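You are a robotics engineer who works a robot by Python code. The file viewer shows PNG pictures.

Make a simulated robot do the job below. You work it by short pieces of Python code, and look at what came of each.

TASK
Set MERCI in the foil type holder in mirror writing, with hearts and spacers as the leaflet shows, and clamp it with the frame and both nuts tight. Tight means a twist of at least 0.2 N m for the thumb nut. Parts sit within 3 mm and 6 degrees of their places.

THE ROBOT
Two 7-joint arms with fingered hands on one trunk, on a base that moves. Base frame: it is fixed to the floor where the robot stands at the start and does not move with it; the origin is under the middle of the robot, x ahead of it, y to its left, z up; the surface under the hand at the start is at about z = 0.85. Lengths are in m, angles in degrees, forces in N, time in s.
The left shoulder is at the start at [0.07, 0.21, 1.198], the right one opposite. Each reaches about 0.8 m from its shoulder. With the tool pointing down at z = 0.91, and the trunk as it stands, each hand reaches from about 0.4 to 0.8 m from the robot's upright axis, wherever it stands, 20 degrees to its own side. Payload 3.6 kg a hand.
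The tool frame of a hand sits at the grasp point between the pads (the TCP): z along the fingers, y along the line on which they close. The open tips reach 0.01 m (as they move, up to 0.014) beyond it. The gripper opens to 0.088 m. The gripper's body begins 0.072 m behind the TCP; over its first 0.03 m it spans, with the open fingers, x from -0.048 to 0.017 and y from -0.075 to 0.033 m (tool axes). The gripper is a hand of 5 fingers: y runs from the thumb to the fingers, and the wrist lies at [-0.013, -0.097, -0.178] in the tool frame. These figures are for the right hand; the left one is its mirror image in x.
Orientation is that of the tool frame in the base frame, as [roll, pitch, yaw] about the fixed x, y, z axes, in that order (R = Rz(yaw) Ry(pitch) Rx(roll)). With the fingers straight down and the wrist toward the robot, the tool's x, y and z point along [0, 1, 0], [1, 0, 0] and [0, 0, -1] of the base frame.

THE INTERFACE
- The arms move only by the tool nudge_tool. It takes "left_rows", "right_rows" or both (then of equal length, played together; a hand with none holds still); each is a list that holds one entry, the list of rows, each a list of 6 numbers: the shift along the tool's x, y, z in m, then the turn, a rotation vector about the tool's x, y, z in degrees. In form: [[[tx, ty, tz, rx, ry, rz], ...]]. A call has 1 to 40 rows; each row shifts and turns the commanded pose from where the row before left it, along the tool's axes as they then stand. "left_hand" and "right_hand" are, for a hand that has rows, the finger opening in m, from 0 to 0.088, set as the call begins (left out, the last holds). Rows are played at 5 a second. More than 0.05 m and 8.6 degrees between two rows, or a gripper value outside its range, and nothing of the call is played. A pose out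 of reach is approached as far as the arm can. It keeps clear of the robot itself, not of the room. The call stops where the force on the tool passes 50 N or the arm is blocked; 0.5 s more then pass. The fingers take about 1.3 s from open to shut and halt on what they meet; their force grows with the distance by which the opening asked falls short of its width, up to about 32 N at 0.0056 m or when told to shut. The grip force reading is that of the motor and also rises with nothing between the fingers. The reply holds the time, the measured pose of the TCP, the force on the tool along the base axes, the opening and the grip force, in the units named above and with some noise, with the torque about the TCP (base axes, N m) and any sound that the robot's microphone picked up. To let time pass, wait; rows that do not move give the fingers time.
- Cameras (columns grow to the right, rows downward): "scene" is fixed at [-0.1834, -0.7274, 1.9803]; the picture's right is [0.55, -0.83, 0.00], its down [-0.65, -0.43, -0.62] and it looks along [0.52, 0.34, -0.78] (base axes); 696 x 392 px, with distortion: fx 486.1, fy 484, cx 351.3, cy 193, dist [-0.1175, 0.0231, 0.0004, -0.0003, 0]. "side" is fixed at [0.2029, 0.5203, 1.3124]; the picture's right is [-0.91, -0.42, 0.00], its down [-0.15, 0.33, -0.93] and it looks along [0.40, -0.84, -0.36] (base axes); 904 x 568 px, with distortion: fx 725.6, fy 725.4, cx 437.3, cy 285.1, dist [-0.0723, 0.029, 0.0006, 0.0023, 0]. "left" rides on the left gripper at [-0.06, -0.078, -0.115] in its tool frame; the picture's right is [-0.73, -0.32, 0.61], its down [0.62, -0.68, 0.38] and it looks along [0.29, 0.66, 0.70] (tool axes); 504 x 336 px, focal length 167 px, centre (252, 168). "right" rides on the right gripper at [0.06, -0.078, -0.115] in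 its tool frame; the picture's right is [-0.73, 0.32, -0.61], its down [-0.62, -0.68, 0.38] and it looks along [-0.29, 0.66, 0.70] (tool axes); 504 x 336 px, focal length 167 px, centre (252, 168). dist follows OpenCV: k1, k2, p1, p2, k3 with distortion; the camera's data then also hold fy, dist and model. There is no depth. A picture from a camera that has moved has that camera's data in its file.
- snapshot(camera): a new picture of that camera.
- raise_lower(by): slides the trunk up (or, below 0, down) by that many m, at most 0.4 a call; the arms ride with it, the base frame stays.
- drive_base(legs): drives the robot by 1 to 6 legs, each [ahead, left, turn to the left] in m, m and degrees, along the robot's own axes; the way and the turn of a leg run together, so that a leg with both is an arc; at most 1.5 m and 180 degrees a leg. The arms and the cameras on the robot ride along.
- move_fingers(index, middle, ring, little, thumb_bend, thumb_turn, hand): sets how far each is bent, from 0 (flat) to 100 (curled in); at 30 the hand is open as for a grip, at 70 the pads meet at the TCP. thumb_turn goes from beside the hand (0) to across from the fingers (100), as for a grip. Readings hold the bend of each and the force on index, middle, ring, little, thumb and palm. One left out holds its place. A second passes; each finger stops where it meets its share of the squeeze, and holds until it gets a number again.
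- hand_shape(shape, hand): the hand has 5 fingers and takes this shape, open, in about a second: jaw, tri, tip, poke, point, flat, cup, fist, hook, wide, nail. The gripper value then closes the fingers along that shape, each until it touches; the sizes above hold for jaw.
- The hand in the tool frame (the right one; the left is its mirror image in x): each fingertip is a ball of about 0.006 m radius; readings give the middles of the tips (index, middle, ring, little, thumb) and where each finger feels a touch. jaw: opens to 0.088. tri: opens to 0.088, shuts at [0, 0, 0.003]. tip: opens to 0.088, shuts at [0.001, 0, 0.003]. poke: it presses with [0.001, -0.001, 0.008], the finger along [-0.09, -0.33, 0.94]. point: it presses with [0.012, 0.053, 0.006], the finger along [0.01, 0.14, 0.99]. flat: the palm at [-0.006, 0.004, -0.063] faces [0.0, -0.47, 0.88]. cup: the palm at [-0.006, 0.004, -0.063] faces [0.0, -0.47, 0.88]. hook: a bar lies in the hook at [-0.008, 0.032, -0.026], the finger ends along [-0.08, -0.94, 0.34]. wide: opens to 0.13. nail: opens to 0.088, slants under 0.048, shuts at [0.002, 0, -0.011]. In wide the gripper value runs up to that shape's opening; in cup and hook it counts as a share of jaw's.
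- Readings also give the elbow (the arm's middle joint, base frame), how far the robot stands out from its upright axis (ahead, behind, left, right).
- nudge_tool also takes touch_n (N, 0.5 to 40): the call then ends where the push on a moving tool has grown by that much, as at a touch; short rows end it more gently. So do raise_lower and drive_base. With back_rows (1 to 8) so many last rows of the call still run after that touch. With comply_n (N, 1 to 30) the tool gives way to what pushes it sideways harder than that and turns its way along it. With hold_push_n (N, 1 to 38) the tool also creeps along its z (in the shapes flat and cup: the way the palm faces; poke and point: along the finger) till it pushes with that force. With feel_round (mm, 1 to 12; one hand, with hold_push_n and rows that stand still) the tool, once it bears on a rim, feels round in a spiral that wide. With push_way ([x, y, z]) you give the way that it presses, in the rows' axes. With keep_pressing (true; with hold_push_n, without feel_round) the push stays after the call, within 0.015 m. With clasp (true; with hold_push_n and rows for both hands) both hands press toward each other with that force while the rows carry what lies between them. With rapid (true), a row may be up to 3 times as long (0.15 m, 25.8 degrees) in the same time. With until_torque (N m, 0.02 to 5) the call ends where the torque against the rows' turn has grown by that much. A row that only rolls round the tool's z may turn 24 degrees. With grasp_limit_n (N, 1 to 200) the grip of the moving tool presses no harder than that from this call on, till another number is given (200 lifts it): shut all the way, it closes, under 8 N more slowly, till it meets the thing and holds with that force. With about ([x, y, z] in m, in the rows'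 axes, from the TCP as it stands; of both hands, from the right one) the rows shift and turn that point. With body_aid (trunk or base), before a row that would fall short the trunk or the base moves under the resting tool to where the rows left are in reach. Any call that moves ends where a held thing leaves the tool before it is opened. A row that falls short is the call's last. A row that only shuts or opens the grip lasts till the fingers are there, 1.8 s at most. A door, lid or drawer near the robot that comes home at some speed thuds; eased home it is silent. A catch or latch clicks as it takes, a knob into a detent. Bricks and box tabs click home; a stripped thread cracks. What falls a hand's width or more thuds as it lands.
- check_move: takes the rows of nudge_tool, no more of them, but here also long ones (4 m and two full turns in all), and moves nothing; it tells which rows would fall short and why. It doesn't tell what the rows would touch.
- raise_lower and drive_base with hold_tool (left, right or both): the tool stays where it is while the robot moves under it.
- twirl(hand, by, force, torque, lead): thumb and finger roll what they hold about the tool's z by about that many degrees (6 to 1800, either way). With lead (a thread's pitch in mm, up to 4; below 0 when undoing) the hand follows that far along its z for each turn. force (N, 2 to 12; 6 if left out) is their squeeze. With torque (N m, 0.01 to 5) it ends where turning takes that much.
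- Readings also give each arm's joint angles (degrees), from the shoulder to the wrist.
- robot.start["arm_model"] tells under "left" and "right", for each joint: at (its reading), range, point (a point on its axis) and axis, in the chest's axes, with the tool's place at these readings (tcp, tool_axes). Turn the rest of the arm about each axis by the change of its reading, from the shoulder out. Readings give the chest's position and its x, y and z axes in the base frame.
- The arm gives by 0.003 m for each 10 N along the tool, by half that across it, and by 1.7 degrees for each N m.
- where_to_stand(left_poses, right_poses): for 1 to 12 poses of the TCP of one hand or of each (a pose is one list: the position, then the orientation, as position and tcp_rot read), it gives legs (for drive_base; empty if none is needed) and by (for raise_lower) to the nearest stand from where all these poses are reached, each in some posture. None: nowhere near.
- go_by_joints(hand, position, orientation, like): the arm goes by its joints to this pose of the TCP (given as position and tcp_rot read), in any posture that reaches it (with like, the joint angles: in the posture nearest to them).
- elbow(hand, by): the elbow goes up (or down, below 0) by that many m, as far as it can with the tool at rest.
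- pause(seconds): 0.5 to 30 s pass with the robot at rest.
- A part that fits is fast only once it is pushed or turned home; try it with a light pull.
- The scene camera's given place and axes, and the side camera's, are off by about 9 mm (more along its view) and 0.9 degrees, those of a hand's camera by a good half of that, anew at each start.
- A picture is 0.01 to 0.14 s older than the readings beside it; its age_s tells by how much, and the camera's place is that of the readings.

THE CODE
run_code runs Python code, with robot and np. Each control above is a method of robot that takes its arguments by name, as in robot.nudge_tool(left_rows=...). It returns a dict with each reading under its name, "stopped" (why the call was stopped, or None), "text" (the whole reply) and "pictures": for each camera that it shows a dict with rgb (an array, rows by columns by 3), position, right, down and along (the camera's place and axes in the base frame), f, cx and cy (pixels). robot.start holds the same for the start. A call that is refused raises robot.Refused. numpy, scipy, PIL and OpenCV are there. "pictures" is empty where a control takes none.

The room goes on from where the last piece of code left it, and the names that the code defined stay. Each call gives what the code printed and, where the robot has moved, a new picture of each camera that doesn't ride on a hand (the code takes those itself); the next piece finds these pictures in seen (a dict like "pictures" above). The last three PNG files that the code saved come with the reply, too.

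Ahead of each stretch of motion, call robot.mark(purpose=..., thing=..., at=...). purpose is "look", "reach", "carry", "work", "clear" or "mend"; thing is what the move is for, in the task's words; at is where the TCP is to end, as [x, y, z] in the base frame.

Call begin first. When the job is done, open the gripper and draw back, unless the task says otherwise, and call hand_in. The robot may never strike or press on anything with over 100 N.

Request:
begin()

```text
The code runs in /workdir/runs/start0.
clock: 0.0
left_position: [0.5617, -0.0939, 1.1913]
left_tcp_rot: [-179.9, -0.1, 90.0]
left_wrist_force: [0.4, 0.2, -0.2]
left_wrist_torque: [0.01, 0.0, 0.02]
left_finger_gap: 0.0879
left_grasp_force: 0.0
left_shape: jaw
left_bend: [30.0, 30.0, 30.0, 30.0, 30.0, 97.0]
left_finger forces: [0.0, 0.0, 0.0, 0.0, 0.1, 0.0]
left_fingertips: [[-0.005, 0.0488, 0.0027], [0.0084, 0.0504, 0.0029], [0.0226, 0.0498, 0.0003], [0.0356, 0.0487, -0.0159], [0.0, -0.0503, 0.0006]]
left_joint angles: [118.5, 1.0, -96.9, 72.7, 83.9, -80.8, 72.7]
left_elbow: [0.3409, 0.187, 1.3404]
right_position: [0.35, -0.4472, 1.1123]
right_tcp_rot: [-180.0, -0.2, 90.0]
right_wrist_force: [-0.7, -0.4, 0.0]
right_wrist_torque: [0.02, 0.02, -0.01]
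right_finger_gap: 0.0877
right_grasp_force: 0.0
right_shape: jaw
right_bend: [30.0, 30.0, 30.0, 30.0, 30.0, 97.0]
right_finger forces: [0.1, 0.0, 0.0, 0.0, 0.0, 0.1]
right_fingertips: [[0.0054, 0.0492, 0.0025], [-0.0086, 0.0495, 0.0034], [-0.0227, 0.0499, 0.0001], [-0.0363, 0.0479, -0.0159], [0.0006, -0.0501, 0.001]]
right_joint angles: [-61.6, 68.6, 89.1, 126.6, 87.2, -81.0, 15.3]
right_elbow: [-0.0046, -0.5048, 1.1558]
trunk travel left (down, up): [-0.734, 0.206]
robot x, y, heading: [-0.0013, -0.0004, 0.2]
stands out: [0.625, 0.267, 0.267, 0.566]
chest position: [0.0027, -0.0015, 1.1981]
chest axes: [[1.0, 0.0, -0.002], [0.0, 1.0, 0.0019], [0.002, -0.0019, 1.0]]
at 0 s; pictures: scene, side
```

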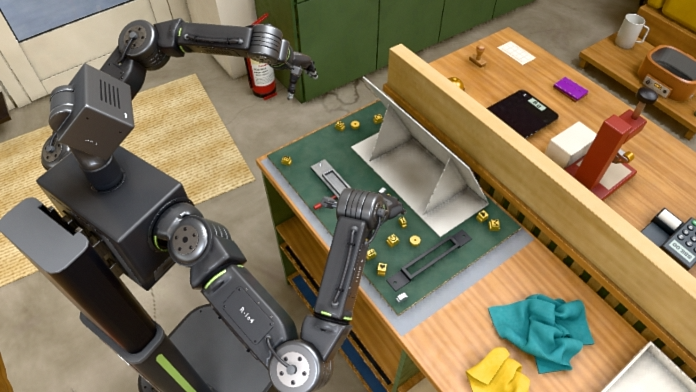

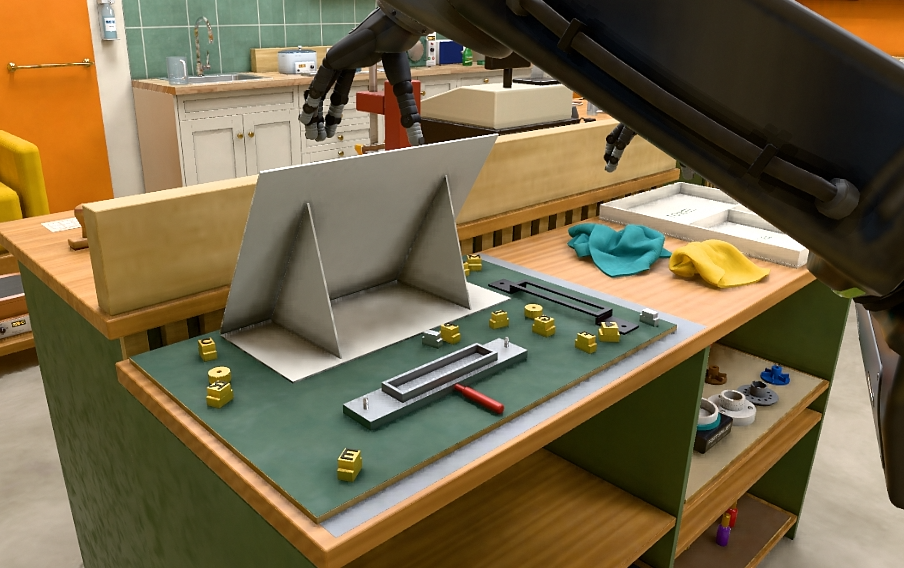

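```python
import numpy as np, cv2, os
from PIL import Image
print(robot.start.keys())
print(robot.start['text'] if 'text' in robot.start else '')
P=robot.start['pictures']
for k,v in P.items():
    print(k,{a:(b if a!='rgb' else b.shape) for a,b in v.items()})
def save(img,name,scale=1,box=None):
    im=Image.fromarray(img)
    if box: im=im.crop(box)
    if scale!=1: im=im.resize((int(im.width*scale),int(im.height*scale)),Image.LANCZOS)
    im.save(name)
L=robot.snapshot(camera='left'); R=robot.snapshot(camera='right')
print(L.keys()); print(L['text'])
save(L['pictures']['left']['rgb'],'l.png',2.5)
save(R['pictures']['right']['rgb'],'r.png',2.5)
save(P['scene']['rgb'],'s.png',4,(240,60,560,340))
print(robot.start['arm_model'])
```

```text
dict_keys(['stopped', 'text', 'clock', 'left_position', 'left_tcp_rot', 'left_wrist_force', 'left_wrist_torque', 'left_finger_gap', 'left_grasp_force', 'left_shape', 'left_bend', 'left_finger forces', 'left_fingertips', 'left_joint angles', 'left_elbow', 'right_position', 'right_tcp_rot', 'right_wrist_force', 'right_wrist_torque', 'right_finger_gap', 'right_grasp_force', 'right_shape', 'right_bend', 'right_finger forces', 'right_fingertips', 'right_joint angles', 'right_elbow', 'trunk travel left (down, up)', 'robot x, y, heading', 'stands out', 'chest position', 'chest axes', 'pictures', 'arm_model'])
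clock: 0.0
left_position: [0.5617, -0.0939, 1.1913]
left_tcp_rot: [-179.9, -0.1, 90.0]
left_wrist_force: [0.4, 0.2, -0.2]
left_wrist_torque: [0.01, 0.0, 0.02]
left_finger_gap: 0.0879
left_grasp_force: 0.0
left_shape: jaw
left_bend: [30.0, 30.0, 30.0, 30.0, 30.0, 97.0]
left_finger forces: [0.0, 0.0, 0.0, 0.0, 0.1, 0.0]
left_fingertips: [[-0.005, 0.0488, 0.0027], [0.0084, 0.0504, 0.0029], [0.0226, 0.0498, 0.0003], [0.0356, 0.0487, -0.0159], [0.0, -0.0503, 0.0006]]
left_joint angles: [118.5, 1.0, -96.9, 72.7, 83.9, -80.8, 72.7]
left_elbow: [0.3409, 0.187, 1.3404]
right_position: [0.35, -0.4472, 1.1123]
right_tcp_rot: [-180.0, -0.2, 90.0]
right_wrist_force: [-0.7, -0.4, 0.0]
right_wrist_torque: [0.02, 0.02, -0.01]
right_finger_gap: 0.0877
right_grasp_force: 0.0
right_shape: jaw
right_bend: [30.0, 30.0, 30.0, 30.0, 30.0, 97.0]
right_finger forces: [0.1, 0.0, 0.0, 0.0, 0.0, 0.1]
right_fingertips: [[0.0054, 0.0492, 0.0025], [-0.0086, 0.0495, 0.0034], [-0.0227, 0.0499, 0.0001], [-0.0363, 0.0479, -0.0159], [0.0006, -0.0501, 0.001]]
right_joint angles: [-61.6, 68.6, 89.1, 126.6, 87.2, -81.0, 15.3]
right_elbow: [-0.0046, -0.5048, 1.1558]
trunk travel left (down, up): [-0.734, 0.206]
robot x, y, heading: [-0.0013, -0.0004, 0.2]
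stands out: [0.625, 0.267, 0.267, 0.566]
chest position: [0.0027, -0.0015, 1.1981]
chest axes: [[1.0, 0.0, -0.002], [0.0, 1.0, 0.0019], [0.002, -0.0019, 1.0]]
scene {'position': array([-0.1834, -0.7274,  1.9803]), 'right': array([ 0.5511, -0.8344,  0.    ]), 'down': array([-0.6536, -0.4316, -0.6217]), 'along': array([ 0.5188,  0.3426, -0.7832]), 'f': 486.1, 'cx': 351.3, 'cy': 193.0, 'fy': 484.0, 'dist': array([-0.1175,  0.0231,  0.0004, -0.0003,  0.    ]), 'model': 'radial', 'age_s': 0.099, 'rgb': (392, 696, 3)}
right {'position': array([ 0.2724, -0.3879,  1.2271]), 'right': array([ 0.3236, -0.728 ,  0.6044]), 'down': array([-0.6818, -0.6224, -0.3846]), 'along': array([ 0.6561, -0.2876, -0.6976]), 'f': 166.7, 'cx': 252.0, 'cy': 168.0, 'age_s': 0.029, 'rgb': (336, 504, 3)}
left {'position': array([ 0.4839, -0.153 ,  1.3062]), 'right': array([-0.3253, -0.7238, -0.6086]), 'down': array([-0.6825,  0.6251, -0.3787]), 'along': array([ 0.6545,  0.2921, -0.6973]), 'f': 166.7, 'cx': 252.0, 'cy': 168.0, 'age_s': 0.052, 'rgb': (336, 504, 3)}
side {'position': array([0.2029, 0.5203, 1.3124]), 'right': array([-0.9058, -0.4237,  0.    ]), 'down': array([-0.1528,  0.3266, -0.9327]), 'along': array([ 0.3952, -0.8449, -0.3606]), 'f': 725.6, 'cx': 437.3, 'cy': 285.1, 'fy': 725.4, 'dist': array([-0.0723,  0.029 ,  0.0006,  0.0023,  0.    ]), 'model': 'radial', 'age_s': 0.092, 'rgb': (568, 904, 3)}
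dict_keys(['stopped', 'text', 'taken', 'pictures'])
taken
{'left': {'at': [118.52, 1.01, -96.87, 72.66, 83.89, -80.83, 72.67], 'range': [[-66.0, 170.0], [-23.0, 147.0], [-147.0, 147.0], [2.0, 144.0], [-164.0, 164.0], [-81.0, 81.0], [-172.0, 172.0]], 'point': [[0.0676, 0.1447, 0.0], [0.0676, 0.2126, -0.0001], [0.1484, 0.2143, 0.044], [0.3389, 0.1894, 0.1441], [0.3935, 0.1108, 0.1631], [0.4591, -0.0758, 0.1735], [0.4923, -0.0759, 0.1297]], 'axis': [[0.0, -1.0, 0.0019], [-0.4792, 0.0017, 0.8777], [-0.8776, -0.0186, -0.4791], [0.4739, 0.1179, -0.8726], [-0.331, 0.9422, -0.0524], [-0.7609, -0.2994, -0.5756], [-0.6037, 0.0014, 0.7972]], 'slides': [False, False, False, False, False, False, False], 'tcp': [0.5564, -0.0887, -0.0041], 'tool_axes': [[-0.0004, 1.0, -0.0021], [1.0, 0.0004, 0.0023], [0.0023, -0.0021, -1.0]]}, 'right': {'at': [-61.58, 68.58, 89.13, 126.57, 87.18, -80.97, 15.31], 'range': [[-66.0, 170.0], [-23.0, 147.0], [-147.0, 147.0], [2.0, 144.0], [-164.0, 164.0], [-81.0, 81.0], [-172.0, 172.0]], 'point': [[0.0676, -0.14, 0.0006], [0.0676, -0.208, 0.0007], [0.0381, -0.2937, -0.0152], [-0.0068, -0.5043, -0.0397], [0.0796, -0.5079, 0.0057], [0.2486, -0.456, 0.0947], [0.2819, -0.4561, 0.0509]], 'axis': [[0.0, -1.0, 0.0019], [-0.4777, 0.0017, 0.8785], [-0.3208, -0.9313, -0.1726], [-0.4651, -0.0039, 0.8852], [0.8538, 0.2623, 0.4498], [0.2108, -0.964, 0.1621], [0.6042, -0.0019, -0.7969]], 'slides': [False, False, False, False, False, False, False], 'tcp': [0.346, -0.4438, -0.0828], 'tool_axes': [[-0.0003, 1.0, -0.0026], [1.0, 0.0003, 0.0029], [0.0029, -0.0026, -1.0]]}}
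at 0 s; pictures: l.png, r.png, s.png
```

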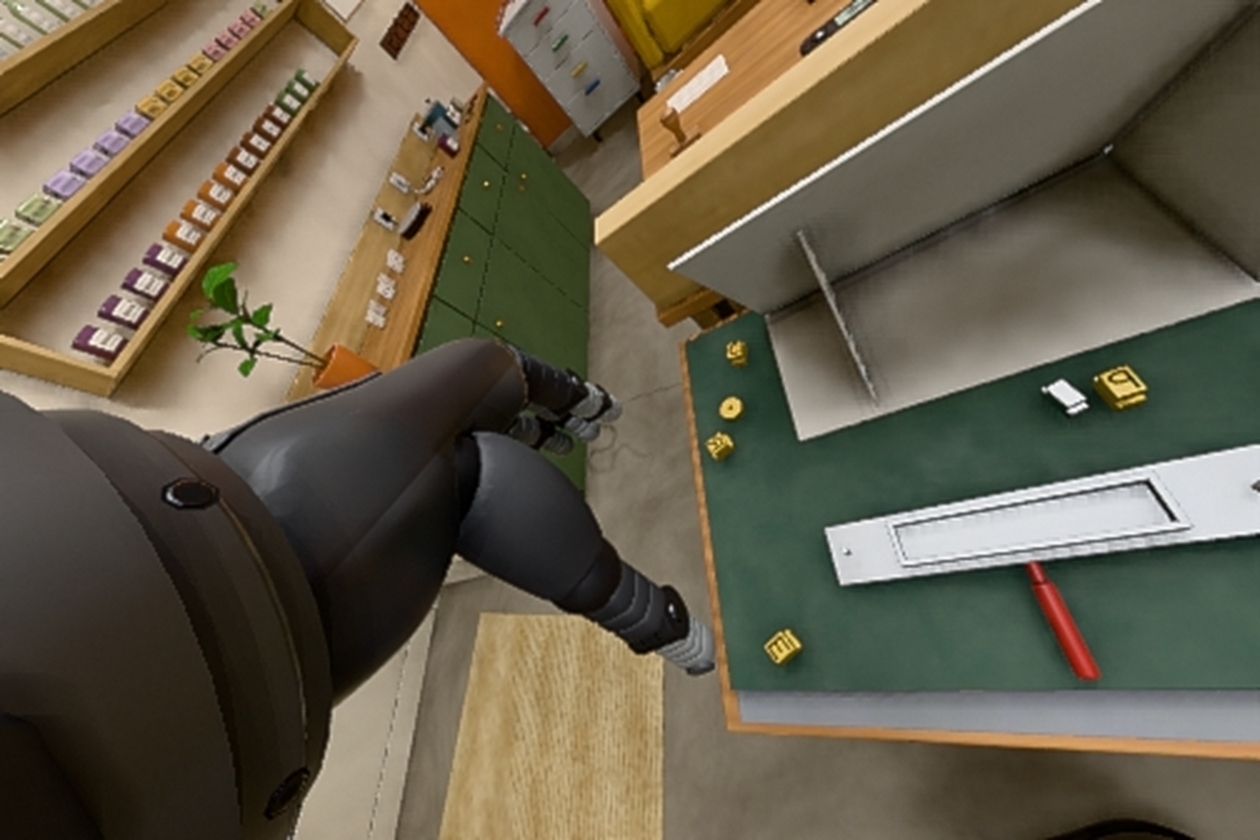

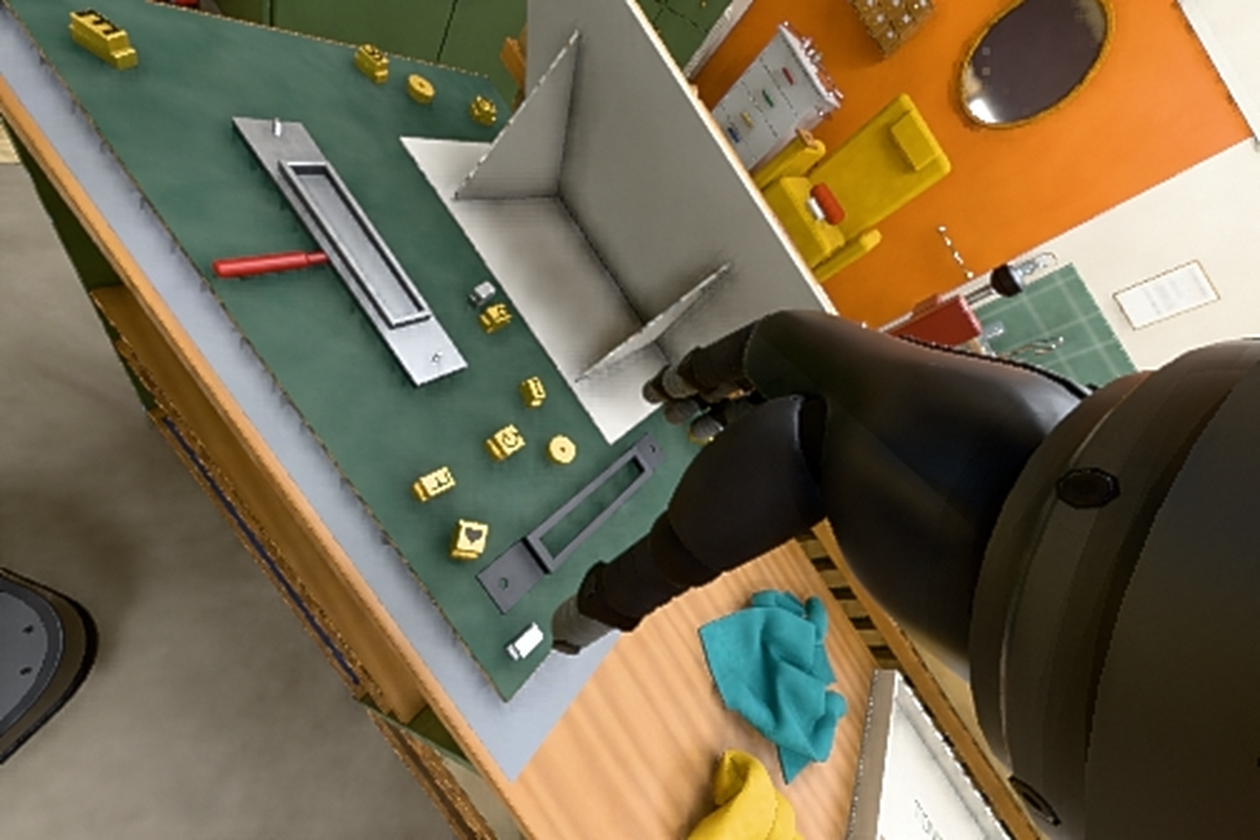

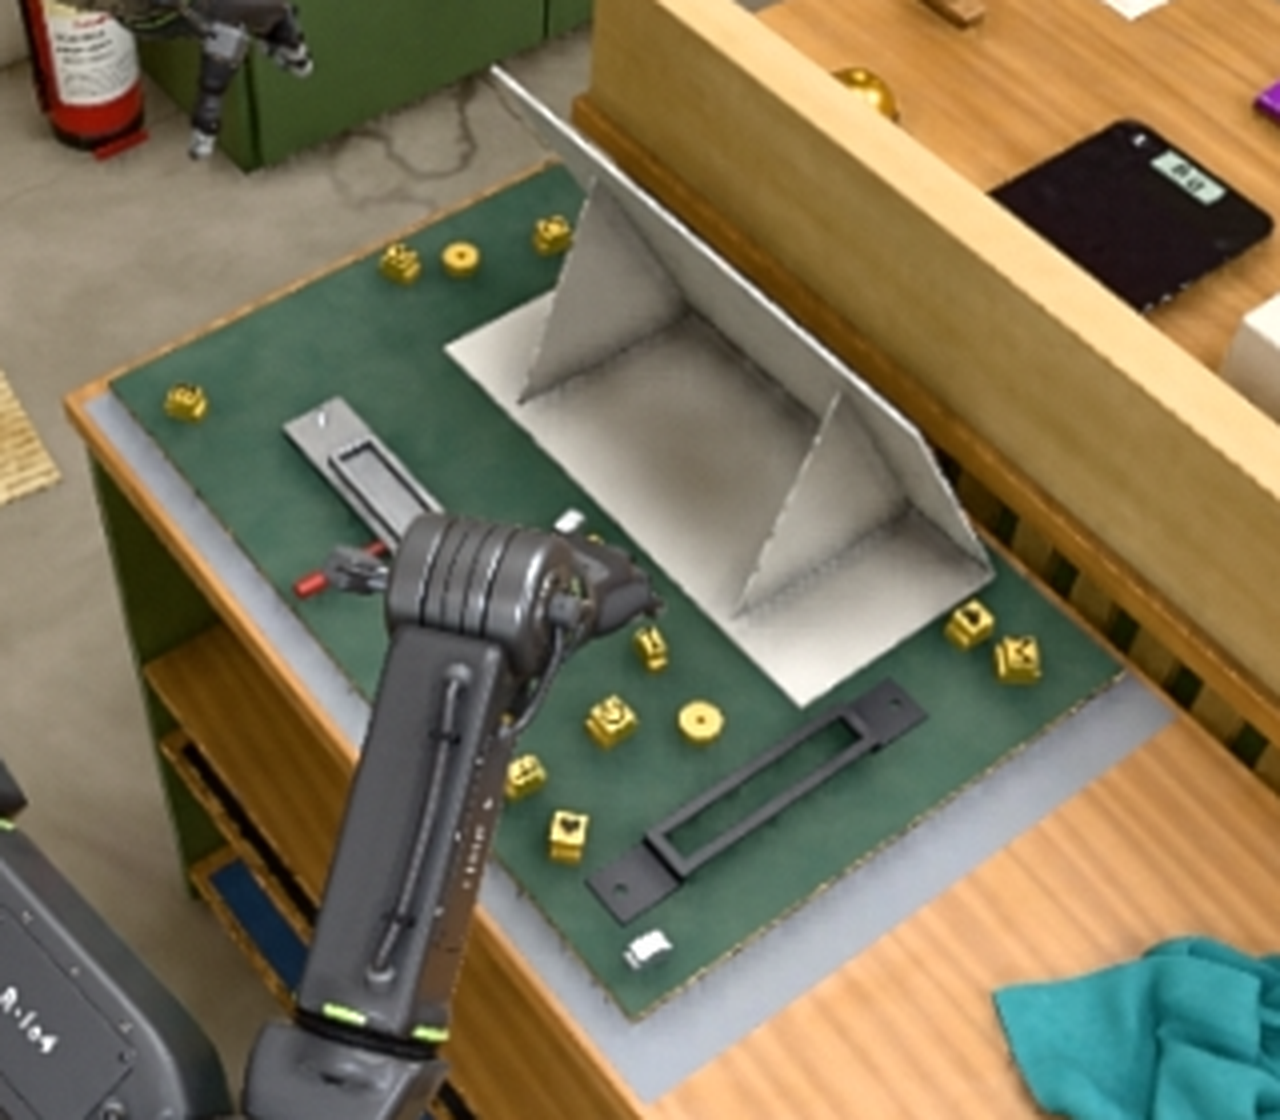

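```python
from scipy.spatial.transform import Rotation as Rot
def ray(cam,u,v):
    f=cam['f']; fy=cam.get('fy',f)
    if 'dist' in cam:
        K=np.array([[f,0,cam['cx']],[0,fy,cam['cy']],[0,0,1.]])
        p=cv2.undistortPoints(np.array([[[u,v]]],float),K,np.array(cam['dist'],float))[0,0]
    else: p=[(u-cam['cx'])/f,(v-cam['cy'])/fy]
    d=np.array(cam['right'])*p[0]+np.array(cam['down'])*p[1]+np.array(cam['along'])
    return np.array(cam['position']),d/np.linalg.norm(d)
def onz(cam,u,v,z):
    o,d=ray(cam,u,v); return o+d*(z-o[2])/d[2]
def proj(cam,p):
    q=np.atleast_2d(p)-np.array(cam['position'])
    x=q@np.array(cam['right']);y=q@np.array(cam['down']);z=q@np.array(cam['along'])
    x=x/z;y=y/z
    if 'dist' in cam:
        k1,k2,p1,p2,k3=cam['dist']; r2=x*x+y*y; g=1+k1*r2+k2*r2*r2+k3*r2**3
        x,y=x*g+2*p1*x*y+p2*(r2+2*x*x), y*g+p1*(r2+2*y*y)+2*p2*x*y
    r=np.stack([cam['f']*x+cam['cx'],cam.get('fy',cam['f'])*y+cam['cy']],-1)
    return r[0] if np.ndim(p)==1 else r
def tri(obs):
    A=np.zeros((3,3));b=np.zeros(3)
    rs=[ray(*o) for o in obs]
    for o,d in rs:
        M=np.eye(3)-np.outer(d,d);A+=M;b+=M@o
    p=np.linalg.solve(A,b)
    return p,[round(float(np.linalg.norm(np.cross(p-o,d))),4) for o,d in rs]
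def avg(cam,n=8):
    ps=[robot.snapshot(camera=cam)['pictures'][cam] for i in range(n)]
    c=dict(ps[0]); c['rgb']=np.mean([p['rgb'].astype(float) for p in ps],0).round().astype(np.uint8)
    for k in ['position','right','down','along']: c[k]=np.mean([p[k] for p in ps],0)
    return c
S0=avg('side');C0=avg('scene');L0=avg('left');R0=avg('right')
save(S0['rgb'],'a.png',4,(420,240,720,420))
save(S0['rgb'],'b.png',4,(170,300,490,500))
save(S0['rgb'],'c.png',1.5)
print(robot.snapshot(camera='side')['taken'])
```

```text
at 0 s; pictures: a.png, b.png, c.png
```

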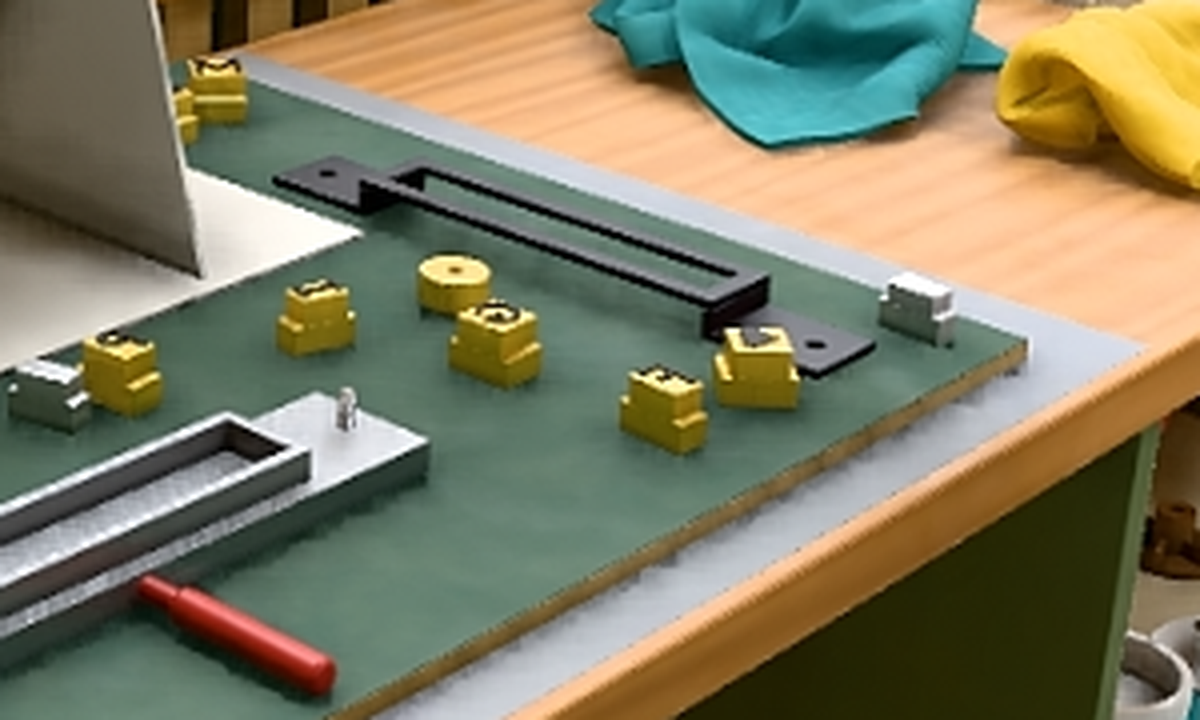

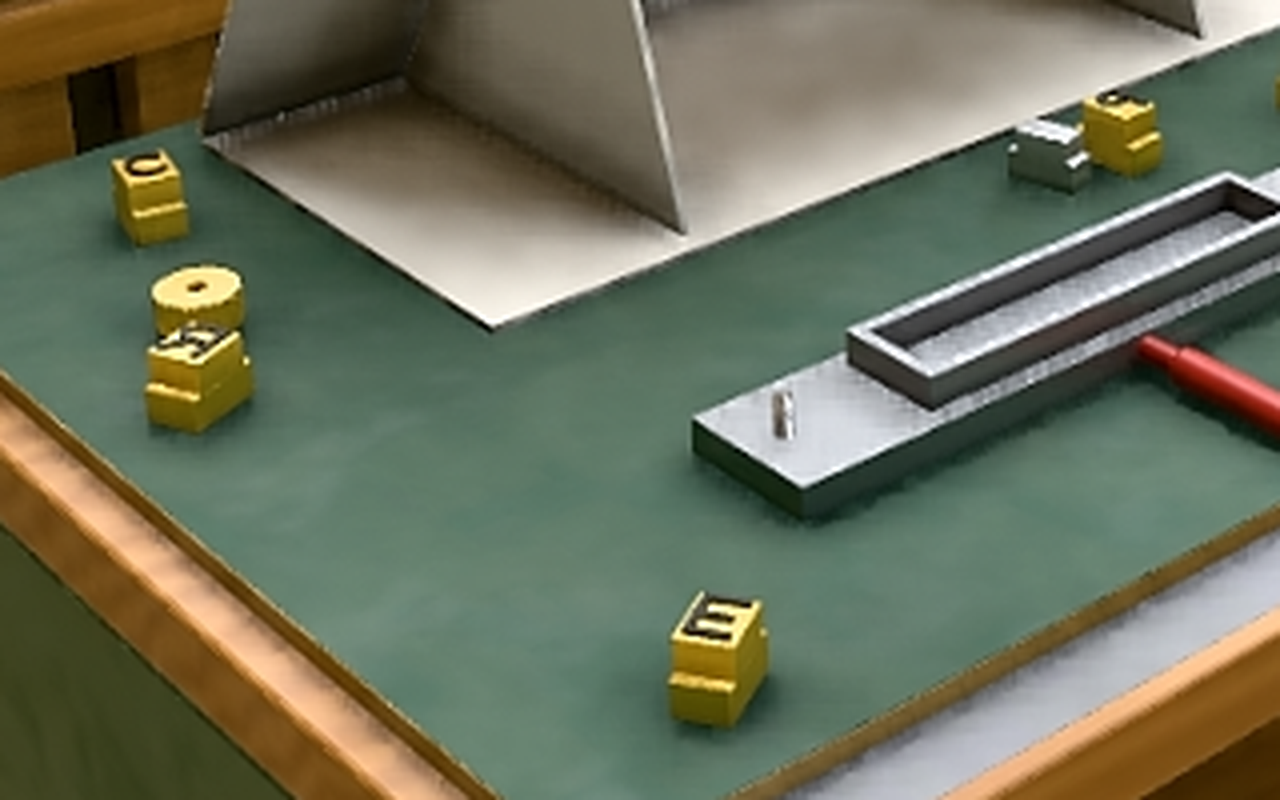

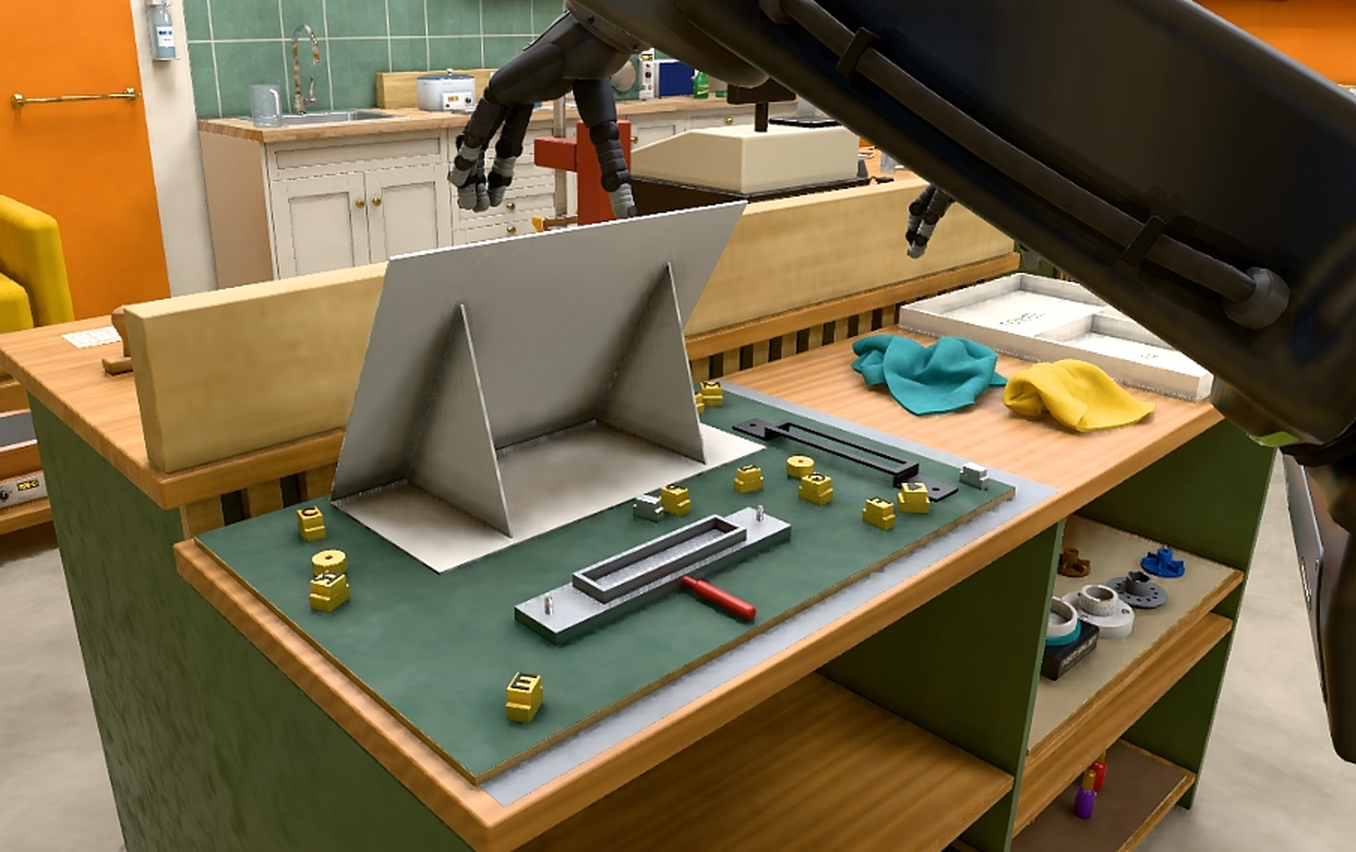

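```python
def sc(U,V): return (C0,U/4+240,V/4+60)
def sa(U,V): return (S0,U/4+420,V/4+240)
def sb(U,V): return (S0,U/4+170,V/4+300)
def s15(U,V): return (S0,U/1.5,V/1.5)
def l0(U,V): return (L0,U/2.5,V/2.5)
def r0(U,V): return (R0,U/2.5,V/2.5)
pts={
'base_nl':[sb(493,329),sc(445,349),l0(800,440),r0(401,138)],
'base_nr':[sa(362,234),sc(803,707),r0(611,443)],
'top_l':[s15(388,257),sc(492,68),l0(668,266)],
'top_r':[s15(747,201),sc(918,430)],
'far_l':[sb(202,140),l0(765,315)],
'div_top_nl':[s15(128,318),l0(595,243)],
'hold_nl':[sb(808,487),sc(283,428),l0(841,585),r0(233,118)],
'hold_fl':[sb(693,418),sc(338,397),l0(825,528),r0(302,122)],
'hold_nr':[sa(430,440),r0(417,385)],
'hold_fr':[sa(318,393),r0(467,366)],
'nutL':[sb(197,287),sc(461,257),l0(731,408),r0(421,87)],
'nutR':[sa(455,270),sc(701,720),r0(563,449)],
'mat_nr':[sa(1026,340),sc(635,1018),r0(505,700)],
'mat_nl':[s15(478,778),sc(110,383)],
'E':[sb(718,617),sc(186,398),l0(784,647),r0(92,25)],
'heart1':[sa(758,338),sc(570,825),r0(475,537)],
}
for k,o in pts.items():
    p,e=tri(o); print(k,p.round(4),e)
print(onz(*sc(995,575),0.855))
print(onz(C0,400,45,1.03),onz(C0,390,50,1.03))
save(L0['rgb'],'a.png',6,(270,120,504,290))
save(R0['rgb'],'b.png',6,(0,0,230,170))
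save(R0['rgb'],'c.png',7,(140,100,310,290))
```

```text
base_nl [ 0.7103 -0.1384  0.8663] [0.0026, 0.0012, 0.0037, 0.0017]
base_nr [ 0.563  -0.5286  0.864 ] [0.0023, 0.0006, 0.0025]
top_l [ 0.7468 -0.1529  1.1276] [0.005, 0.0007, 0.0045]
top_r [ 0.598  -0.5446  1.1273] [0.0011, 0.0011]
far_l [ 0.8873 -0.2071  0.8653] [0.0043, 0.0043]
div_top_nl [ 1.0006 -0.1051  1.0578] [0.0088, 0.0088]
hold_nl [ 0.5667 -0.0866  0.876 ] [0.0013, 0.002, 0.0021, 0.0022]
hold_fl [ 0.615  -0.1044  0.8771] [0.002, 0.0025, 0.0032, 0.0027]
hold_nr [ 0.4698 -0.3384  0.8738] [0.0012, 0.0012]
hold_fr [ 0.5174 -0.3569  0.8742] [0.0013, 0.0013]
nutL [ 0.7939 -0.0991  0.8789] [0.0044, 0.0015, 0.005, 0.0001]
nutR [ 0.5071 -0.4785  0.8771] [0.0019, 0.0003, 0.0021]
mat_nr [ 0.3021 -0.5467  0.858 ] [0.0038, 0.0009, 0.0031]
mat_nl [0.5392 0.0655 0.8606] [0.0007, 0.0007]
E [ 0.5453 -0.0104  0.8843] [0.0046, 0.002, 0.0058, 0.004]
heart1 [ 0.3845 -0.4499  0.8839] [0.0029, 0.0015, 0.0029]
[ 0.75047406 -0.59373603  0.855     ]
[ 1.06695976 -0.09737706  1.03      ] [ 1.02326115 -0.08412434  1.03      ]
at 0 s; pictures: a.png, b.png, c.png
```

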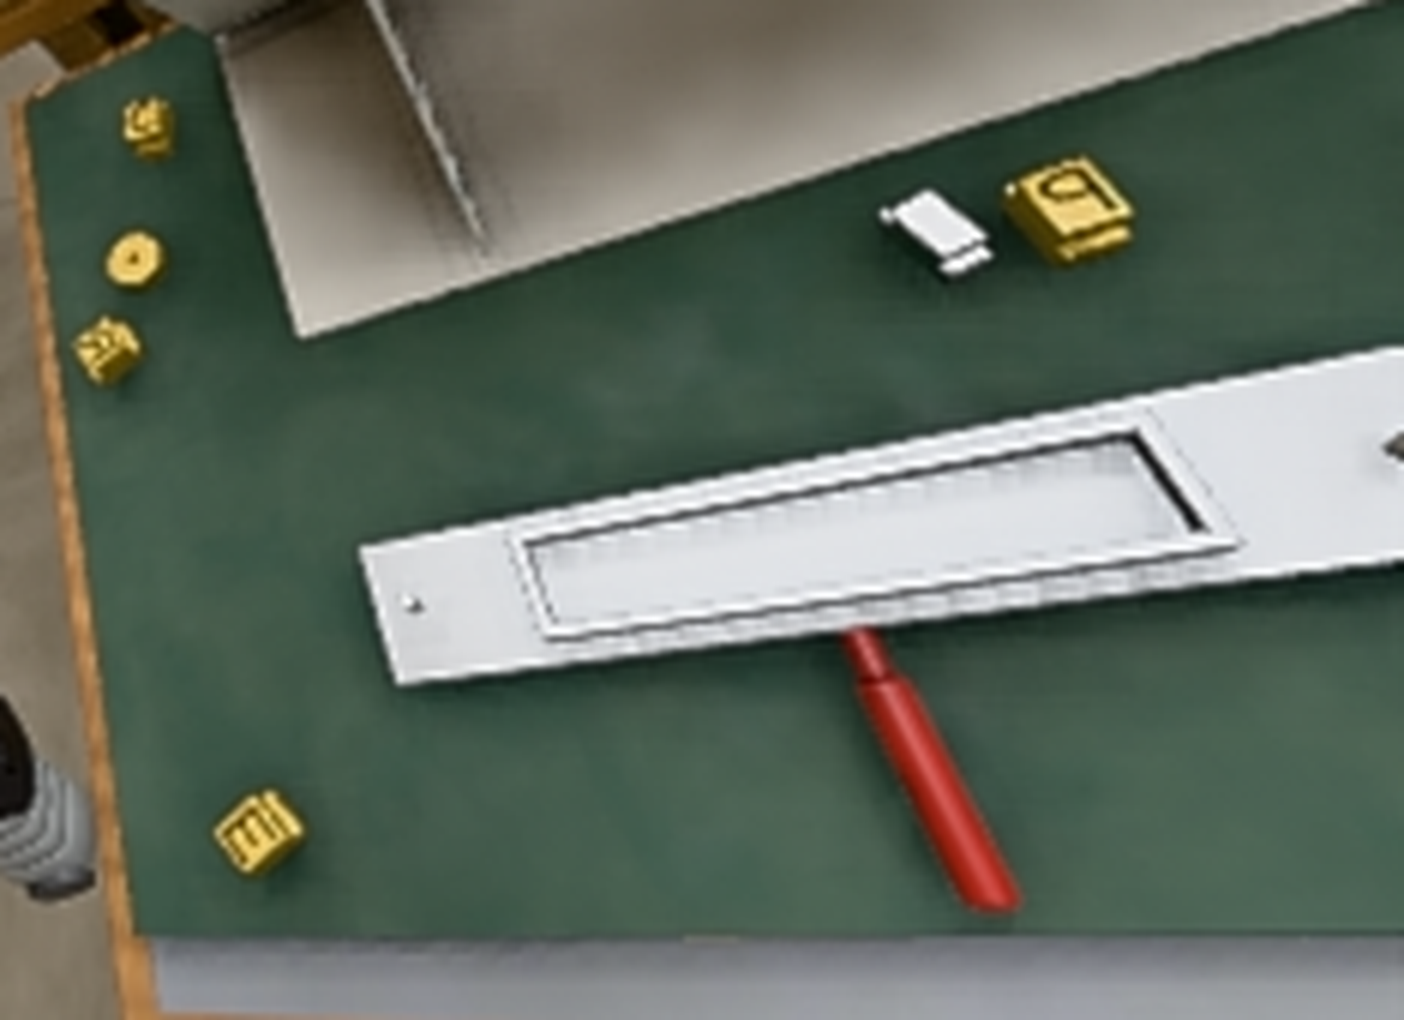

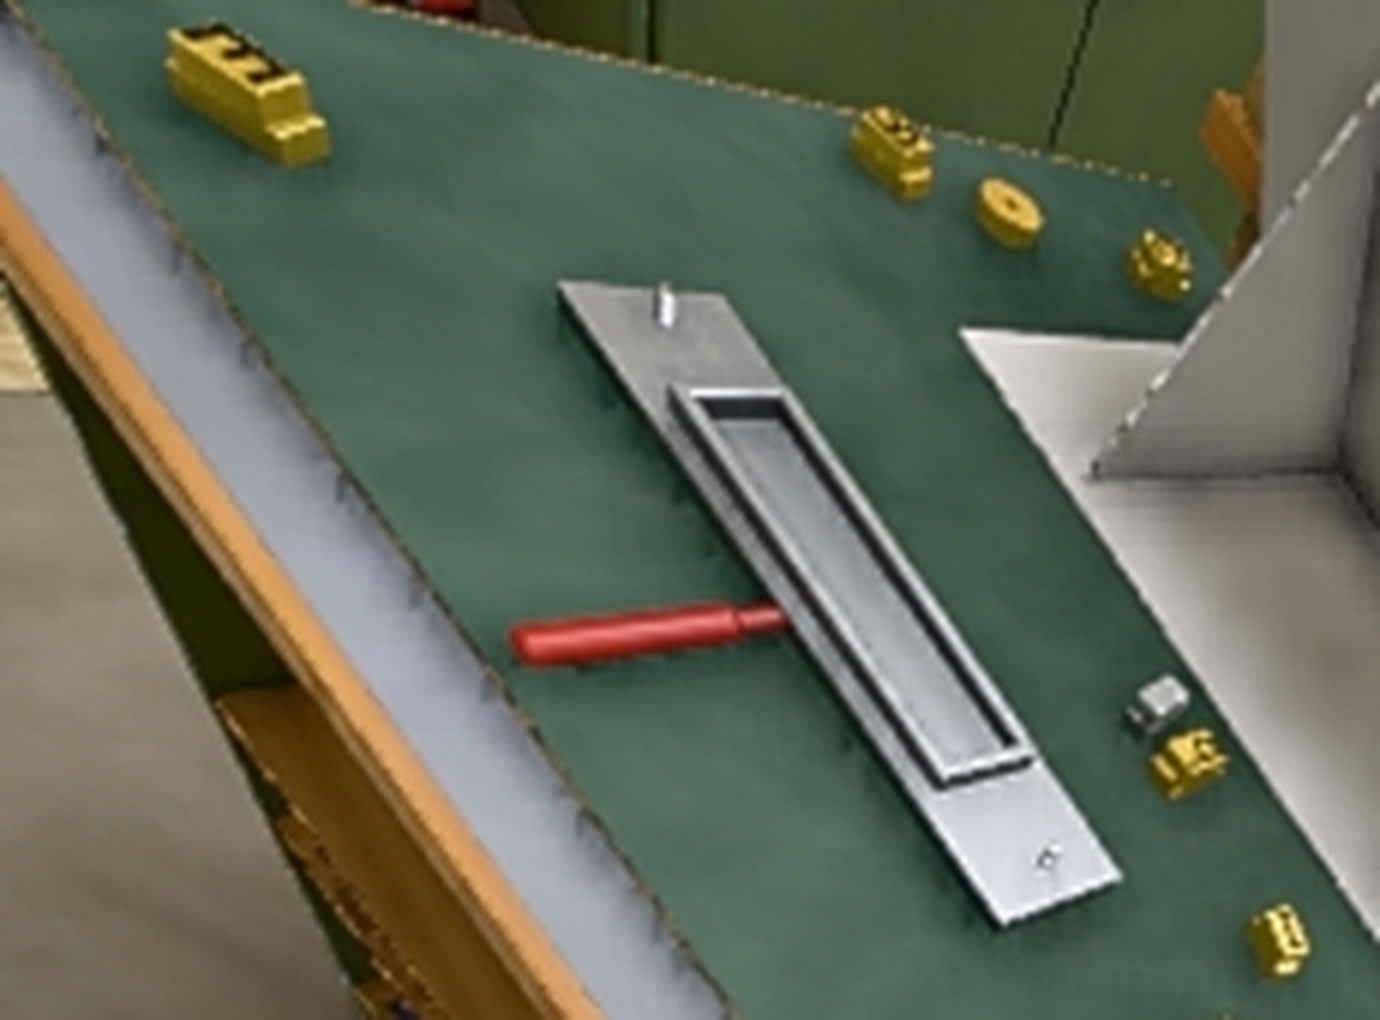

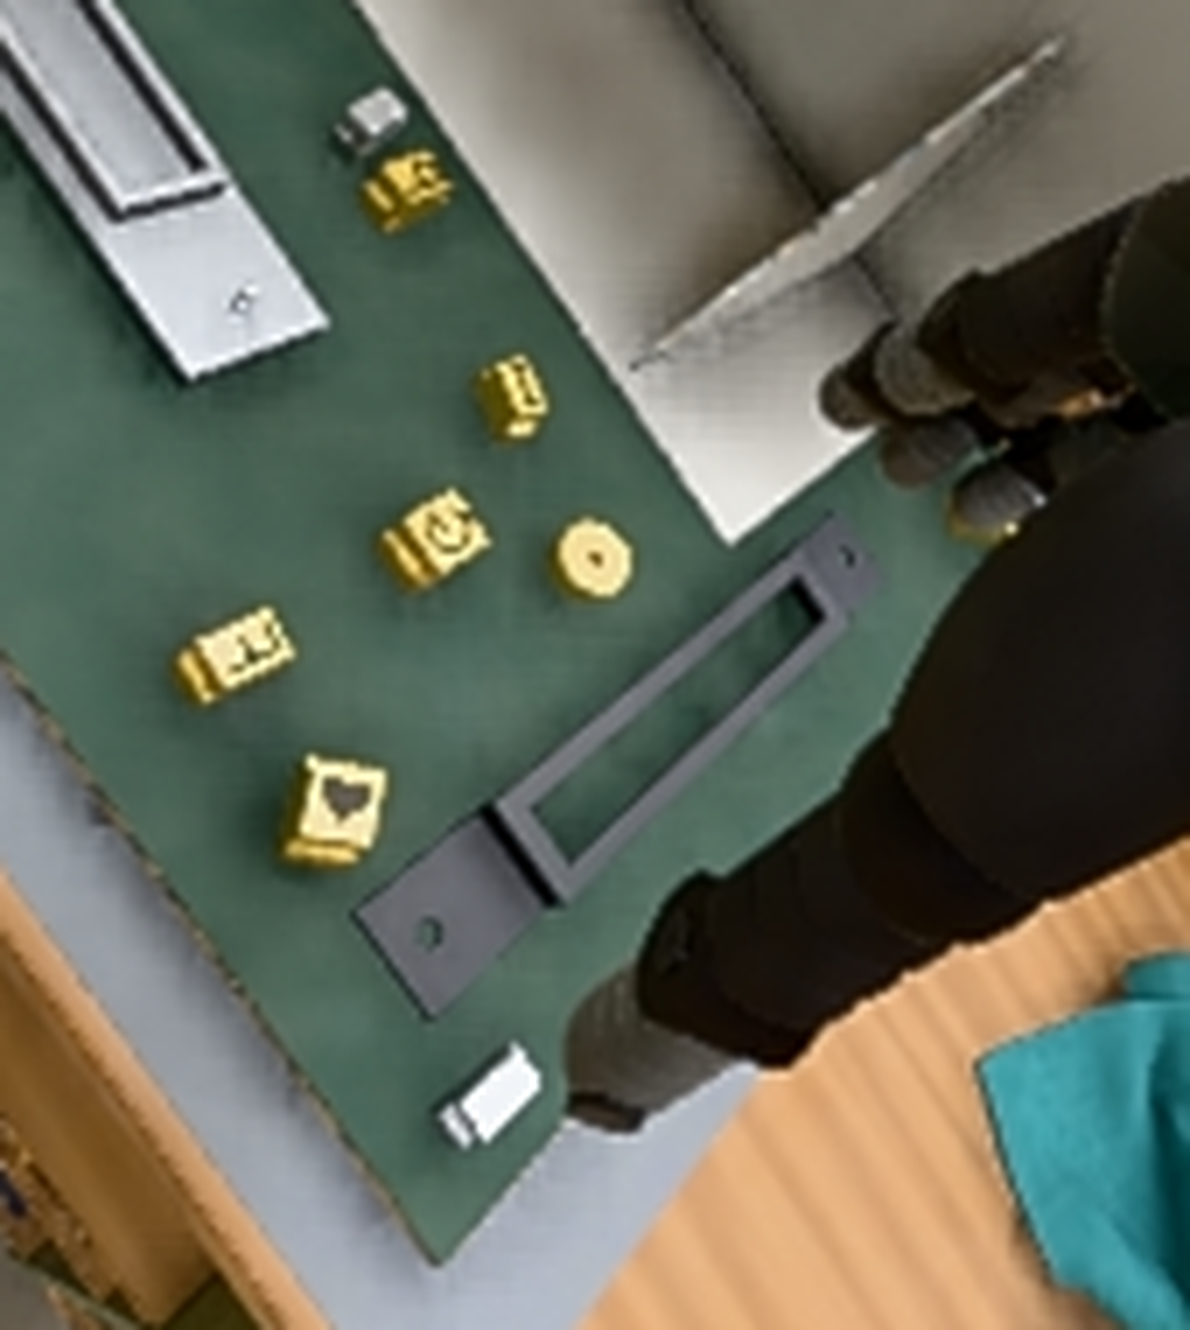

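```python
from scipy.optimize import least_squares
AM=robot.start['arm_model']
def Rz(d): return Rot.from_euler('z',d,degrees=True).as_matrix()
def fk_local(h,q):
    m=AM[h]; R=np.eye(3); t=np.zeros(3); pts=[]
    for i in range(7):
        p=np.array(m['point'][i]); a=np.array(m['axis'][i]); a=a/np.linalg.norm(a)
        pts.append(R@p+t)
        Ri=Rot.from_rotvec(a*np.radians(q[i]-m['at'][i])).as_matrix()
        t=R@(p-Ri@p)+t; R=R@Ri
    return R@np.array(m['tcp'])+t, R@np.array(m['tool_axes']).T, np.array(pts)
def fk(h,q,ch):  # ch = x,y,z,heading
    p,R,pts=fk_local(h,q); B=Rz(ch[3]); c=np.array(ch[:3])
    return B@p+c,B@R,pts@B.T+c
st=robot.start
ch0=[*st['chest position'],0.0]
for h in ['left','right']:
    p,R,pts=fk(h,st[h+'_joint angles'],ch0); print(p,st[h+'_position']); print(pts.round(3))
TH=-21.0
RT=Rz(TH)
def T2B(p): return RT@np.array(p,float)
def B2T(p): return RT.T@np.array(p,float)
for k,o in pts_.items() if False else []: pass
for nm,o,z in [('heart2',sc(970,615),0.884),('M',sc(1020,652),0.884),('C',sb(145,165),0.884),('R',sb(195,343),0.884),('E',sb(718,617),0.884),('sp1',sb(1050,132),0.88),('P',sb(1122,100),0.884),('I',sa(317,290),0.884),('G',sa(497,313),0.884),('T',sa(662,380),0.884),('heart1',sa(758,338),0.884),('sp2',sa(918,283),0.88),('holeN',sc(620,888),0.866),('holeF',sc(893,706),0.866),('tabNL',s15(490,822),0.85),('tabNLs',sc(65,400),0.85),('tab2',sc(645,1118),0.85),('divA',(C0,389,48),1.05),('divB',(C0,696,278),1.05),('divC',(C0,401,44),1.05)]:
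    print(nm,B2T(onz(*o,z)).round(3))
# base outline
for uv in [(0,568),(50,590),(85,620),(98,655),(85,700),(45,740),(0,765)]:
    print(onz(*r0(*uv),0.1).round(3),onz(*r0(*uv),0.25).round(3))
print(tri([s15(128,318),(C0,389,50)]),tri([s15(122,305),(C0,401,44)]))
```

```text
[ 0.55894583 -0.09036051  1.1935603 ] [0.5617, -0.0939, 1.1913]
[[ 0.07   0.143  1.198]
 [ 0.07   0.211  1.198]
 [ 0.151  0.213  1.242]
 [ 0.342  0.188  1.342]
 [ 0.396  0.109  1.361]
 [ 0.462 -0.077  1.371]
 [ 0.495 -0.078  1.327]]
[ 0.34858678 -0.4450015   1.1149956 ] [0.35, -0.4472, 1.1123]
[[ 0.07  -0.142  1.199]
 [ 0.07  -0.209  1.199]
 [ 0.041 -0.295  1.183]
 [-0.004 -0.506  1.158]
 [ 0.082 -0.509  1.204]
 [ 0.251 -0.457  1.293]
 [ 0.285 -0.457  1.249]]
heart2 [ 0.852 -0.312  0.884]
M [ 0.858 -0.355  0.884]
C [0.867 0.167 0.884]
R [0.741 0.216 0.884]
E [0.517 0.188 0.884]
sp1 [ 0.678 -0.083  0.88 ]
P [ 0.674 -0.114  0.884]
I [ 0.655 -0.198  0.884]
G [ 0.595 -0.23   0.884]
T [ 0.519 -0.225  0.884]
heart1 [ 0.516 -0.28   0.884]
sp2 [ 0.507 -0.375  0.88 ]
holeN [ 0.525 -0.329  0.866]
holeF [ 0.765 -0.329  0.866]
tabNL [0.453 0.266 0.85 ]
tabNLs [0.445 0.268 0.85 ]
tab2 [ 0.445 -0.454  0.85 ]
divA [0.971 0.277 1.05 ]
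divB [ 1.012 -0.8    1.05 ]
divC [1.018 0.272 1.05 ]
[ 0.224 -0.006  0.1  ] [ 0.23  -0.057  0.25 ]
[ 0.224 -0.074  0.1  ] [ 0.231 -0.116  0.25 ]
[ 0.209 -0.141  0.1  ] [ 0.217 -0.174  0.25 ]
[ 0.178 -0.194  0.1  ] [ 0.19  -0.219  0.25 ]
[ 0.127 -0.229  0.1  ] [ 0.146 -0.25   0.25 ]
[ 0.076 -0.231  0.1  ] [ 0.102 -0.252  0.25 ]
[ 0.04  -0.214  0.1  ] [ 0.071 -0.237  0.25 ]
(array([ 0.99065331, -0.09758289,  1.06286541]), [0.0071, 0.0071]) (array([ 1.02814423, -0.12003533,  1.06827527]), [0.0031, 0.0031])
at 0 s; pictures: none, as the robot has not moved
```

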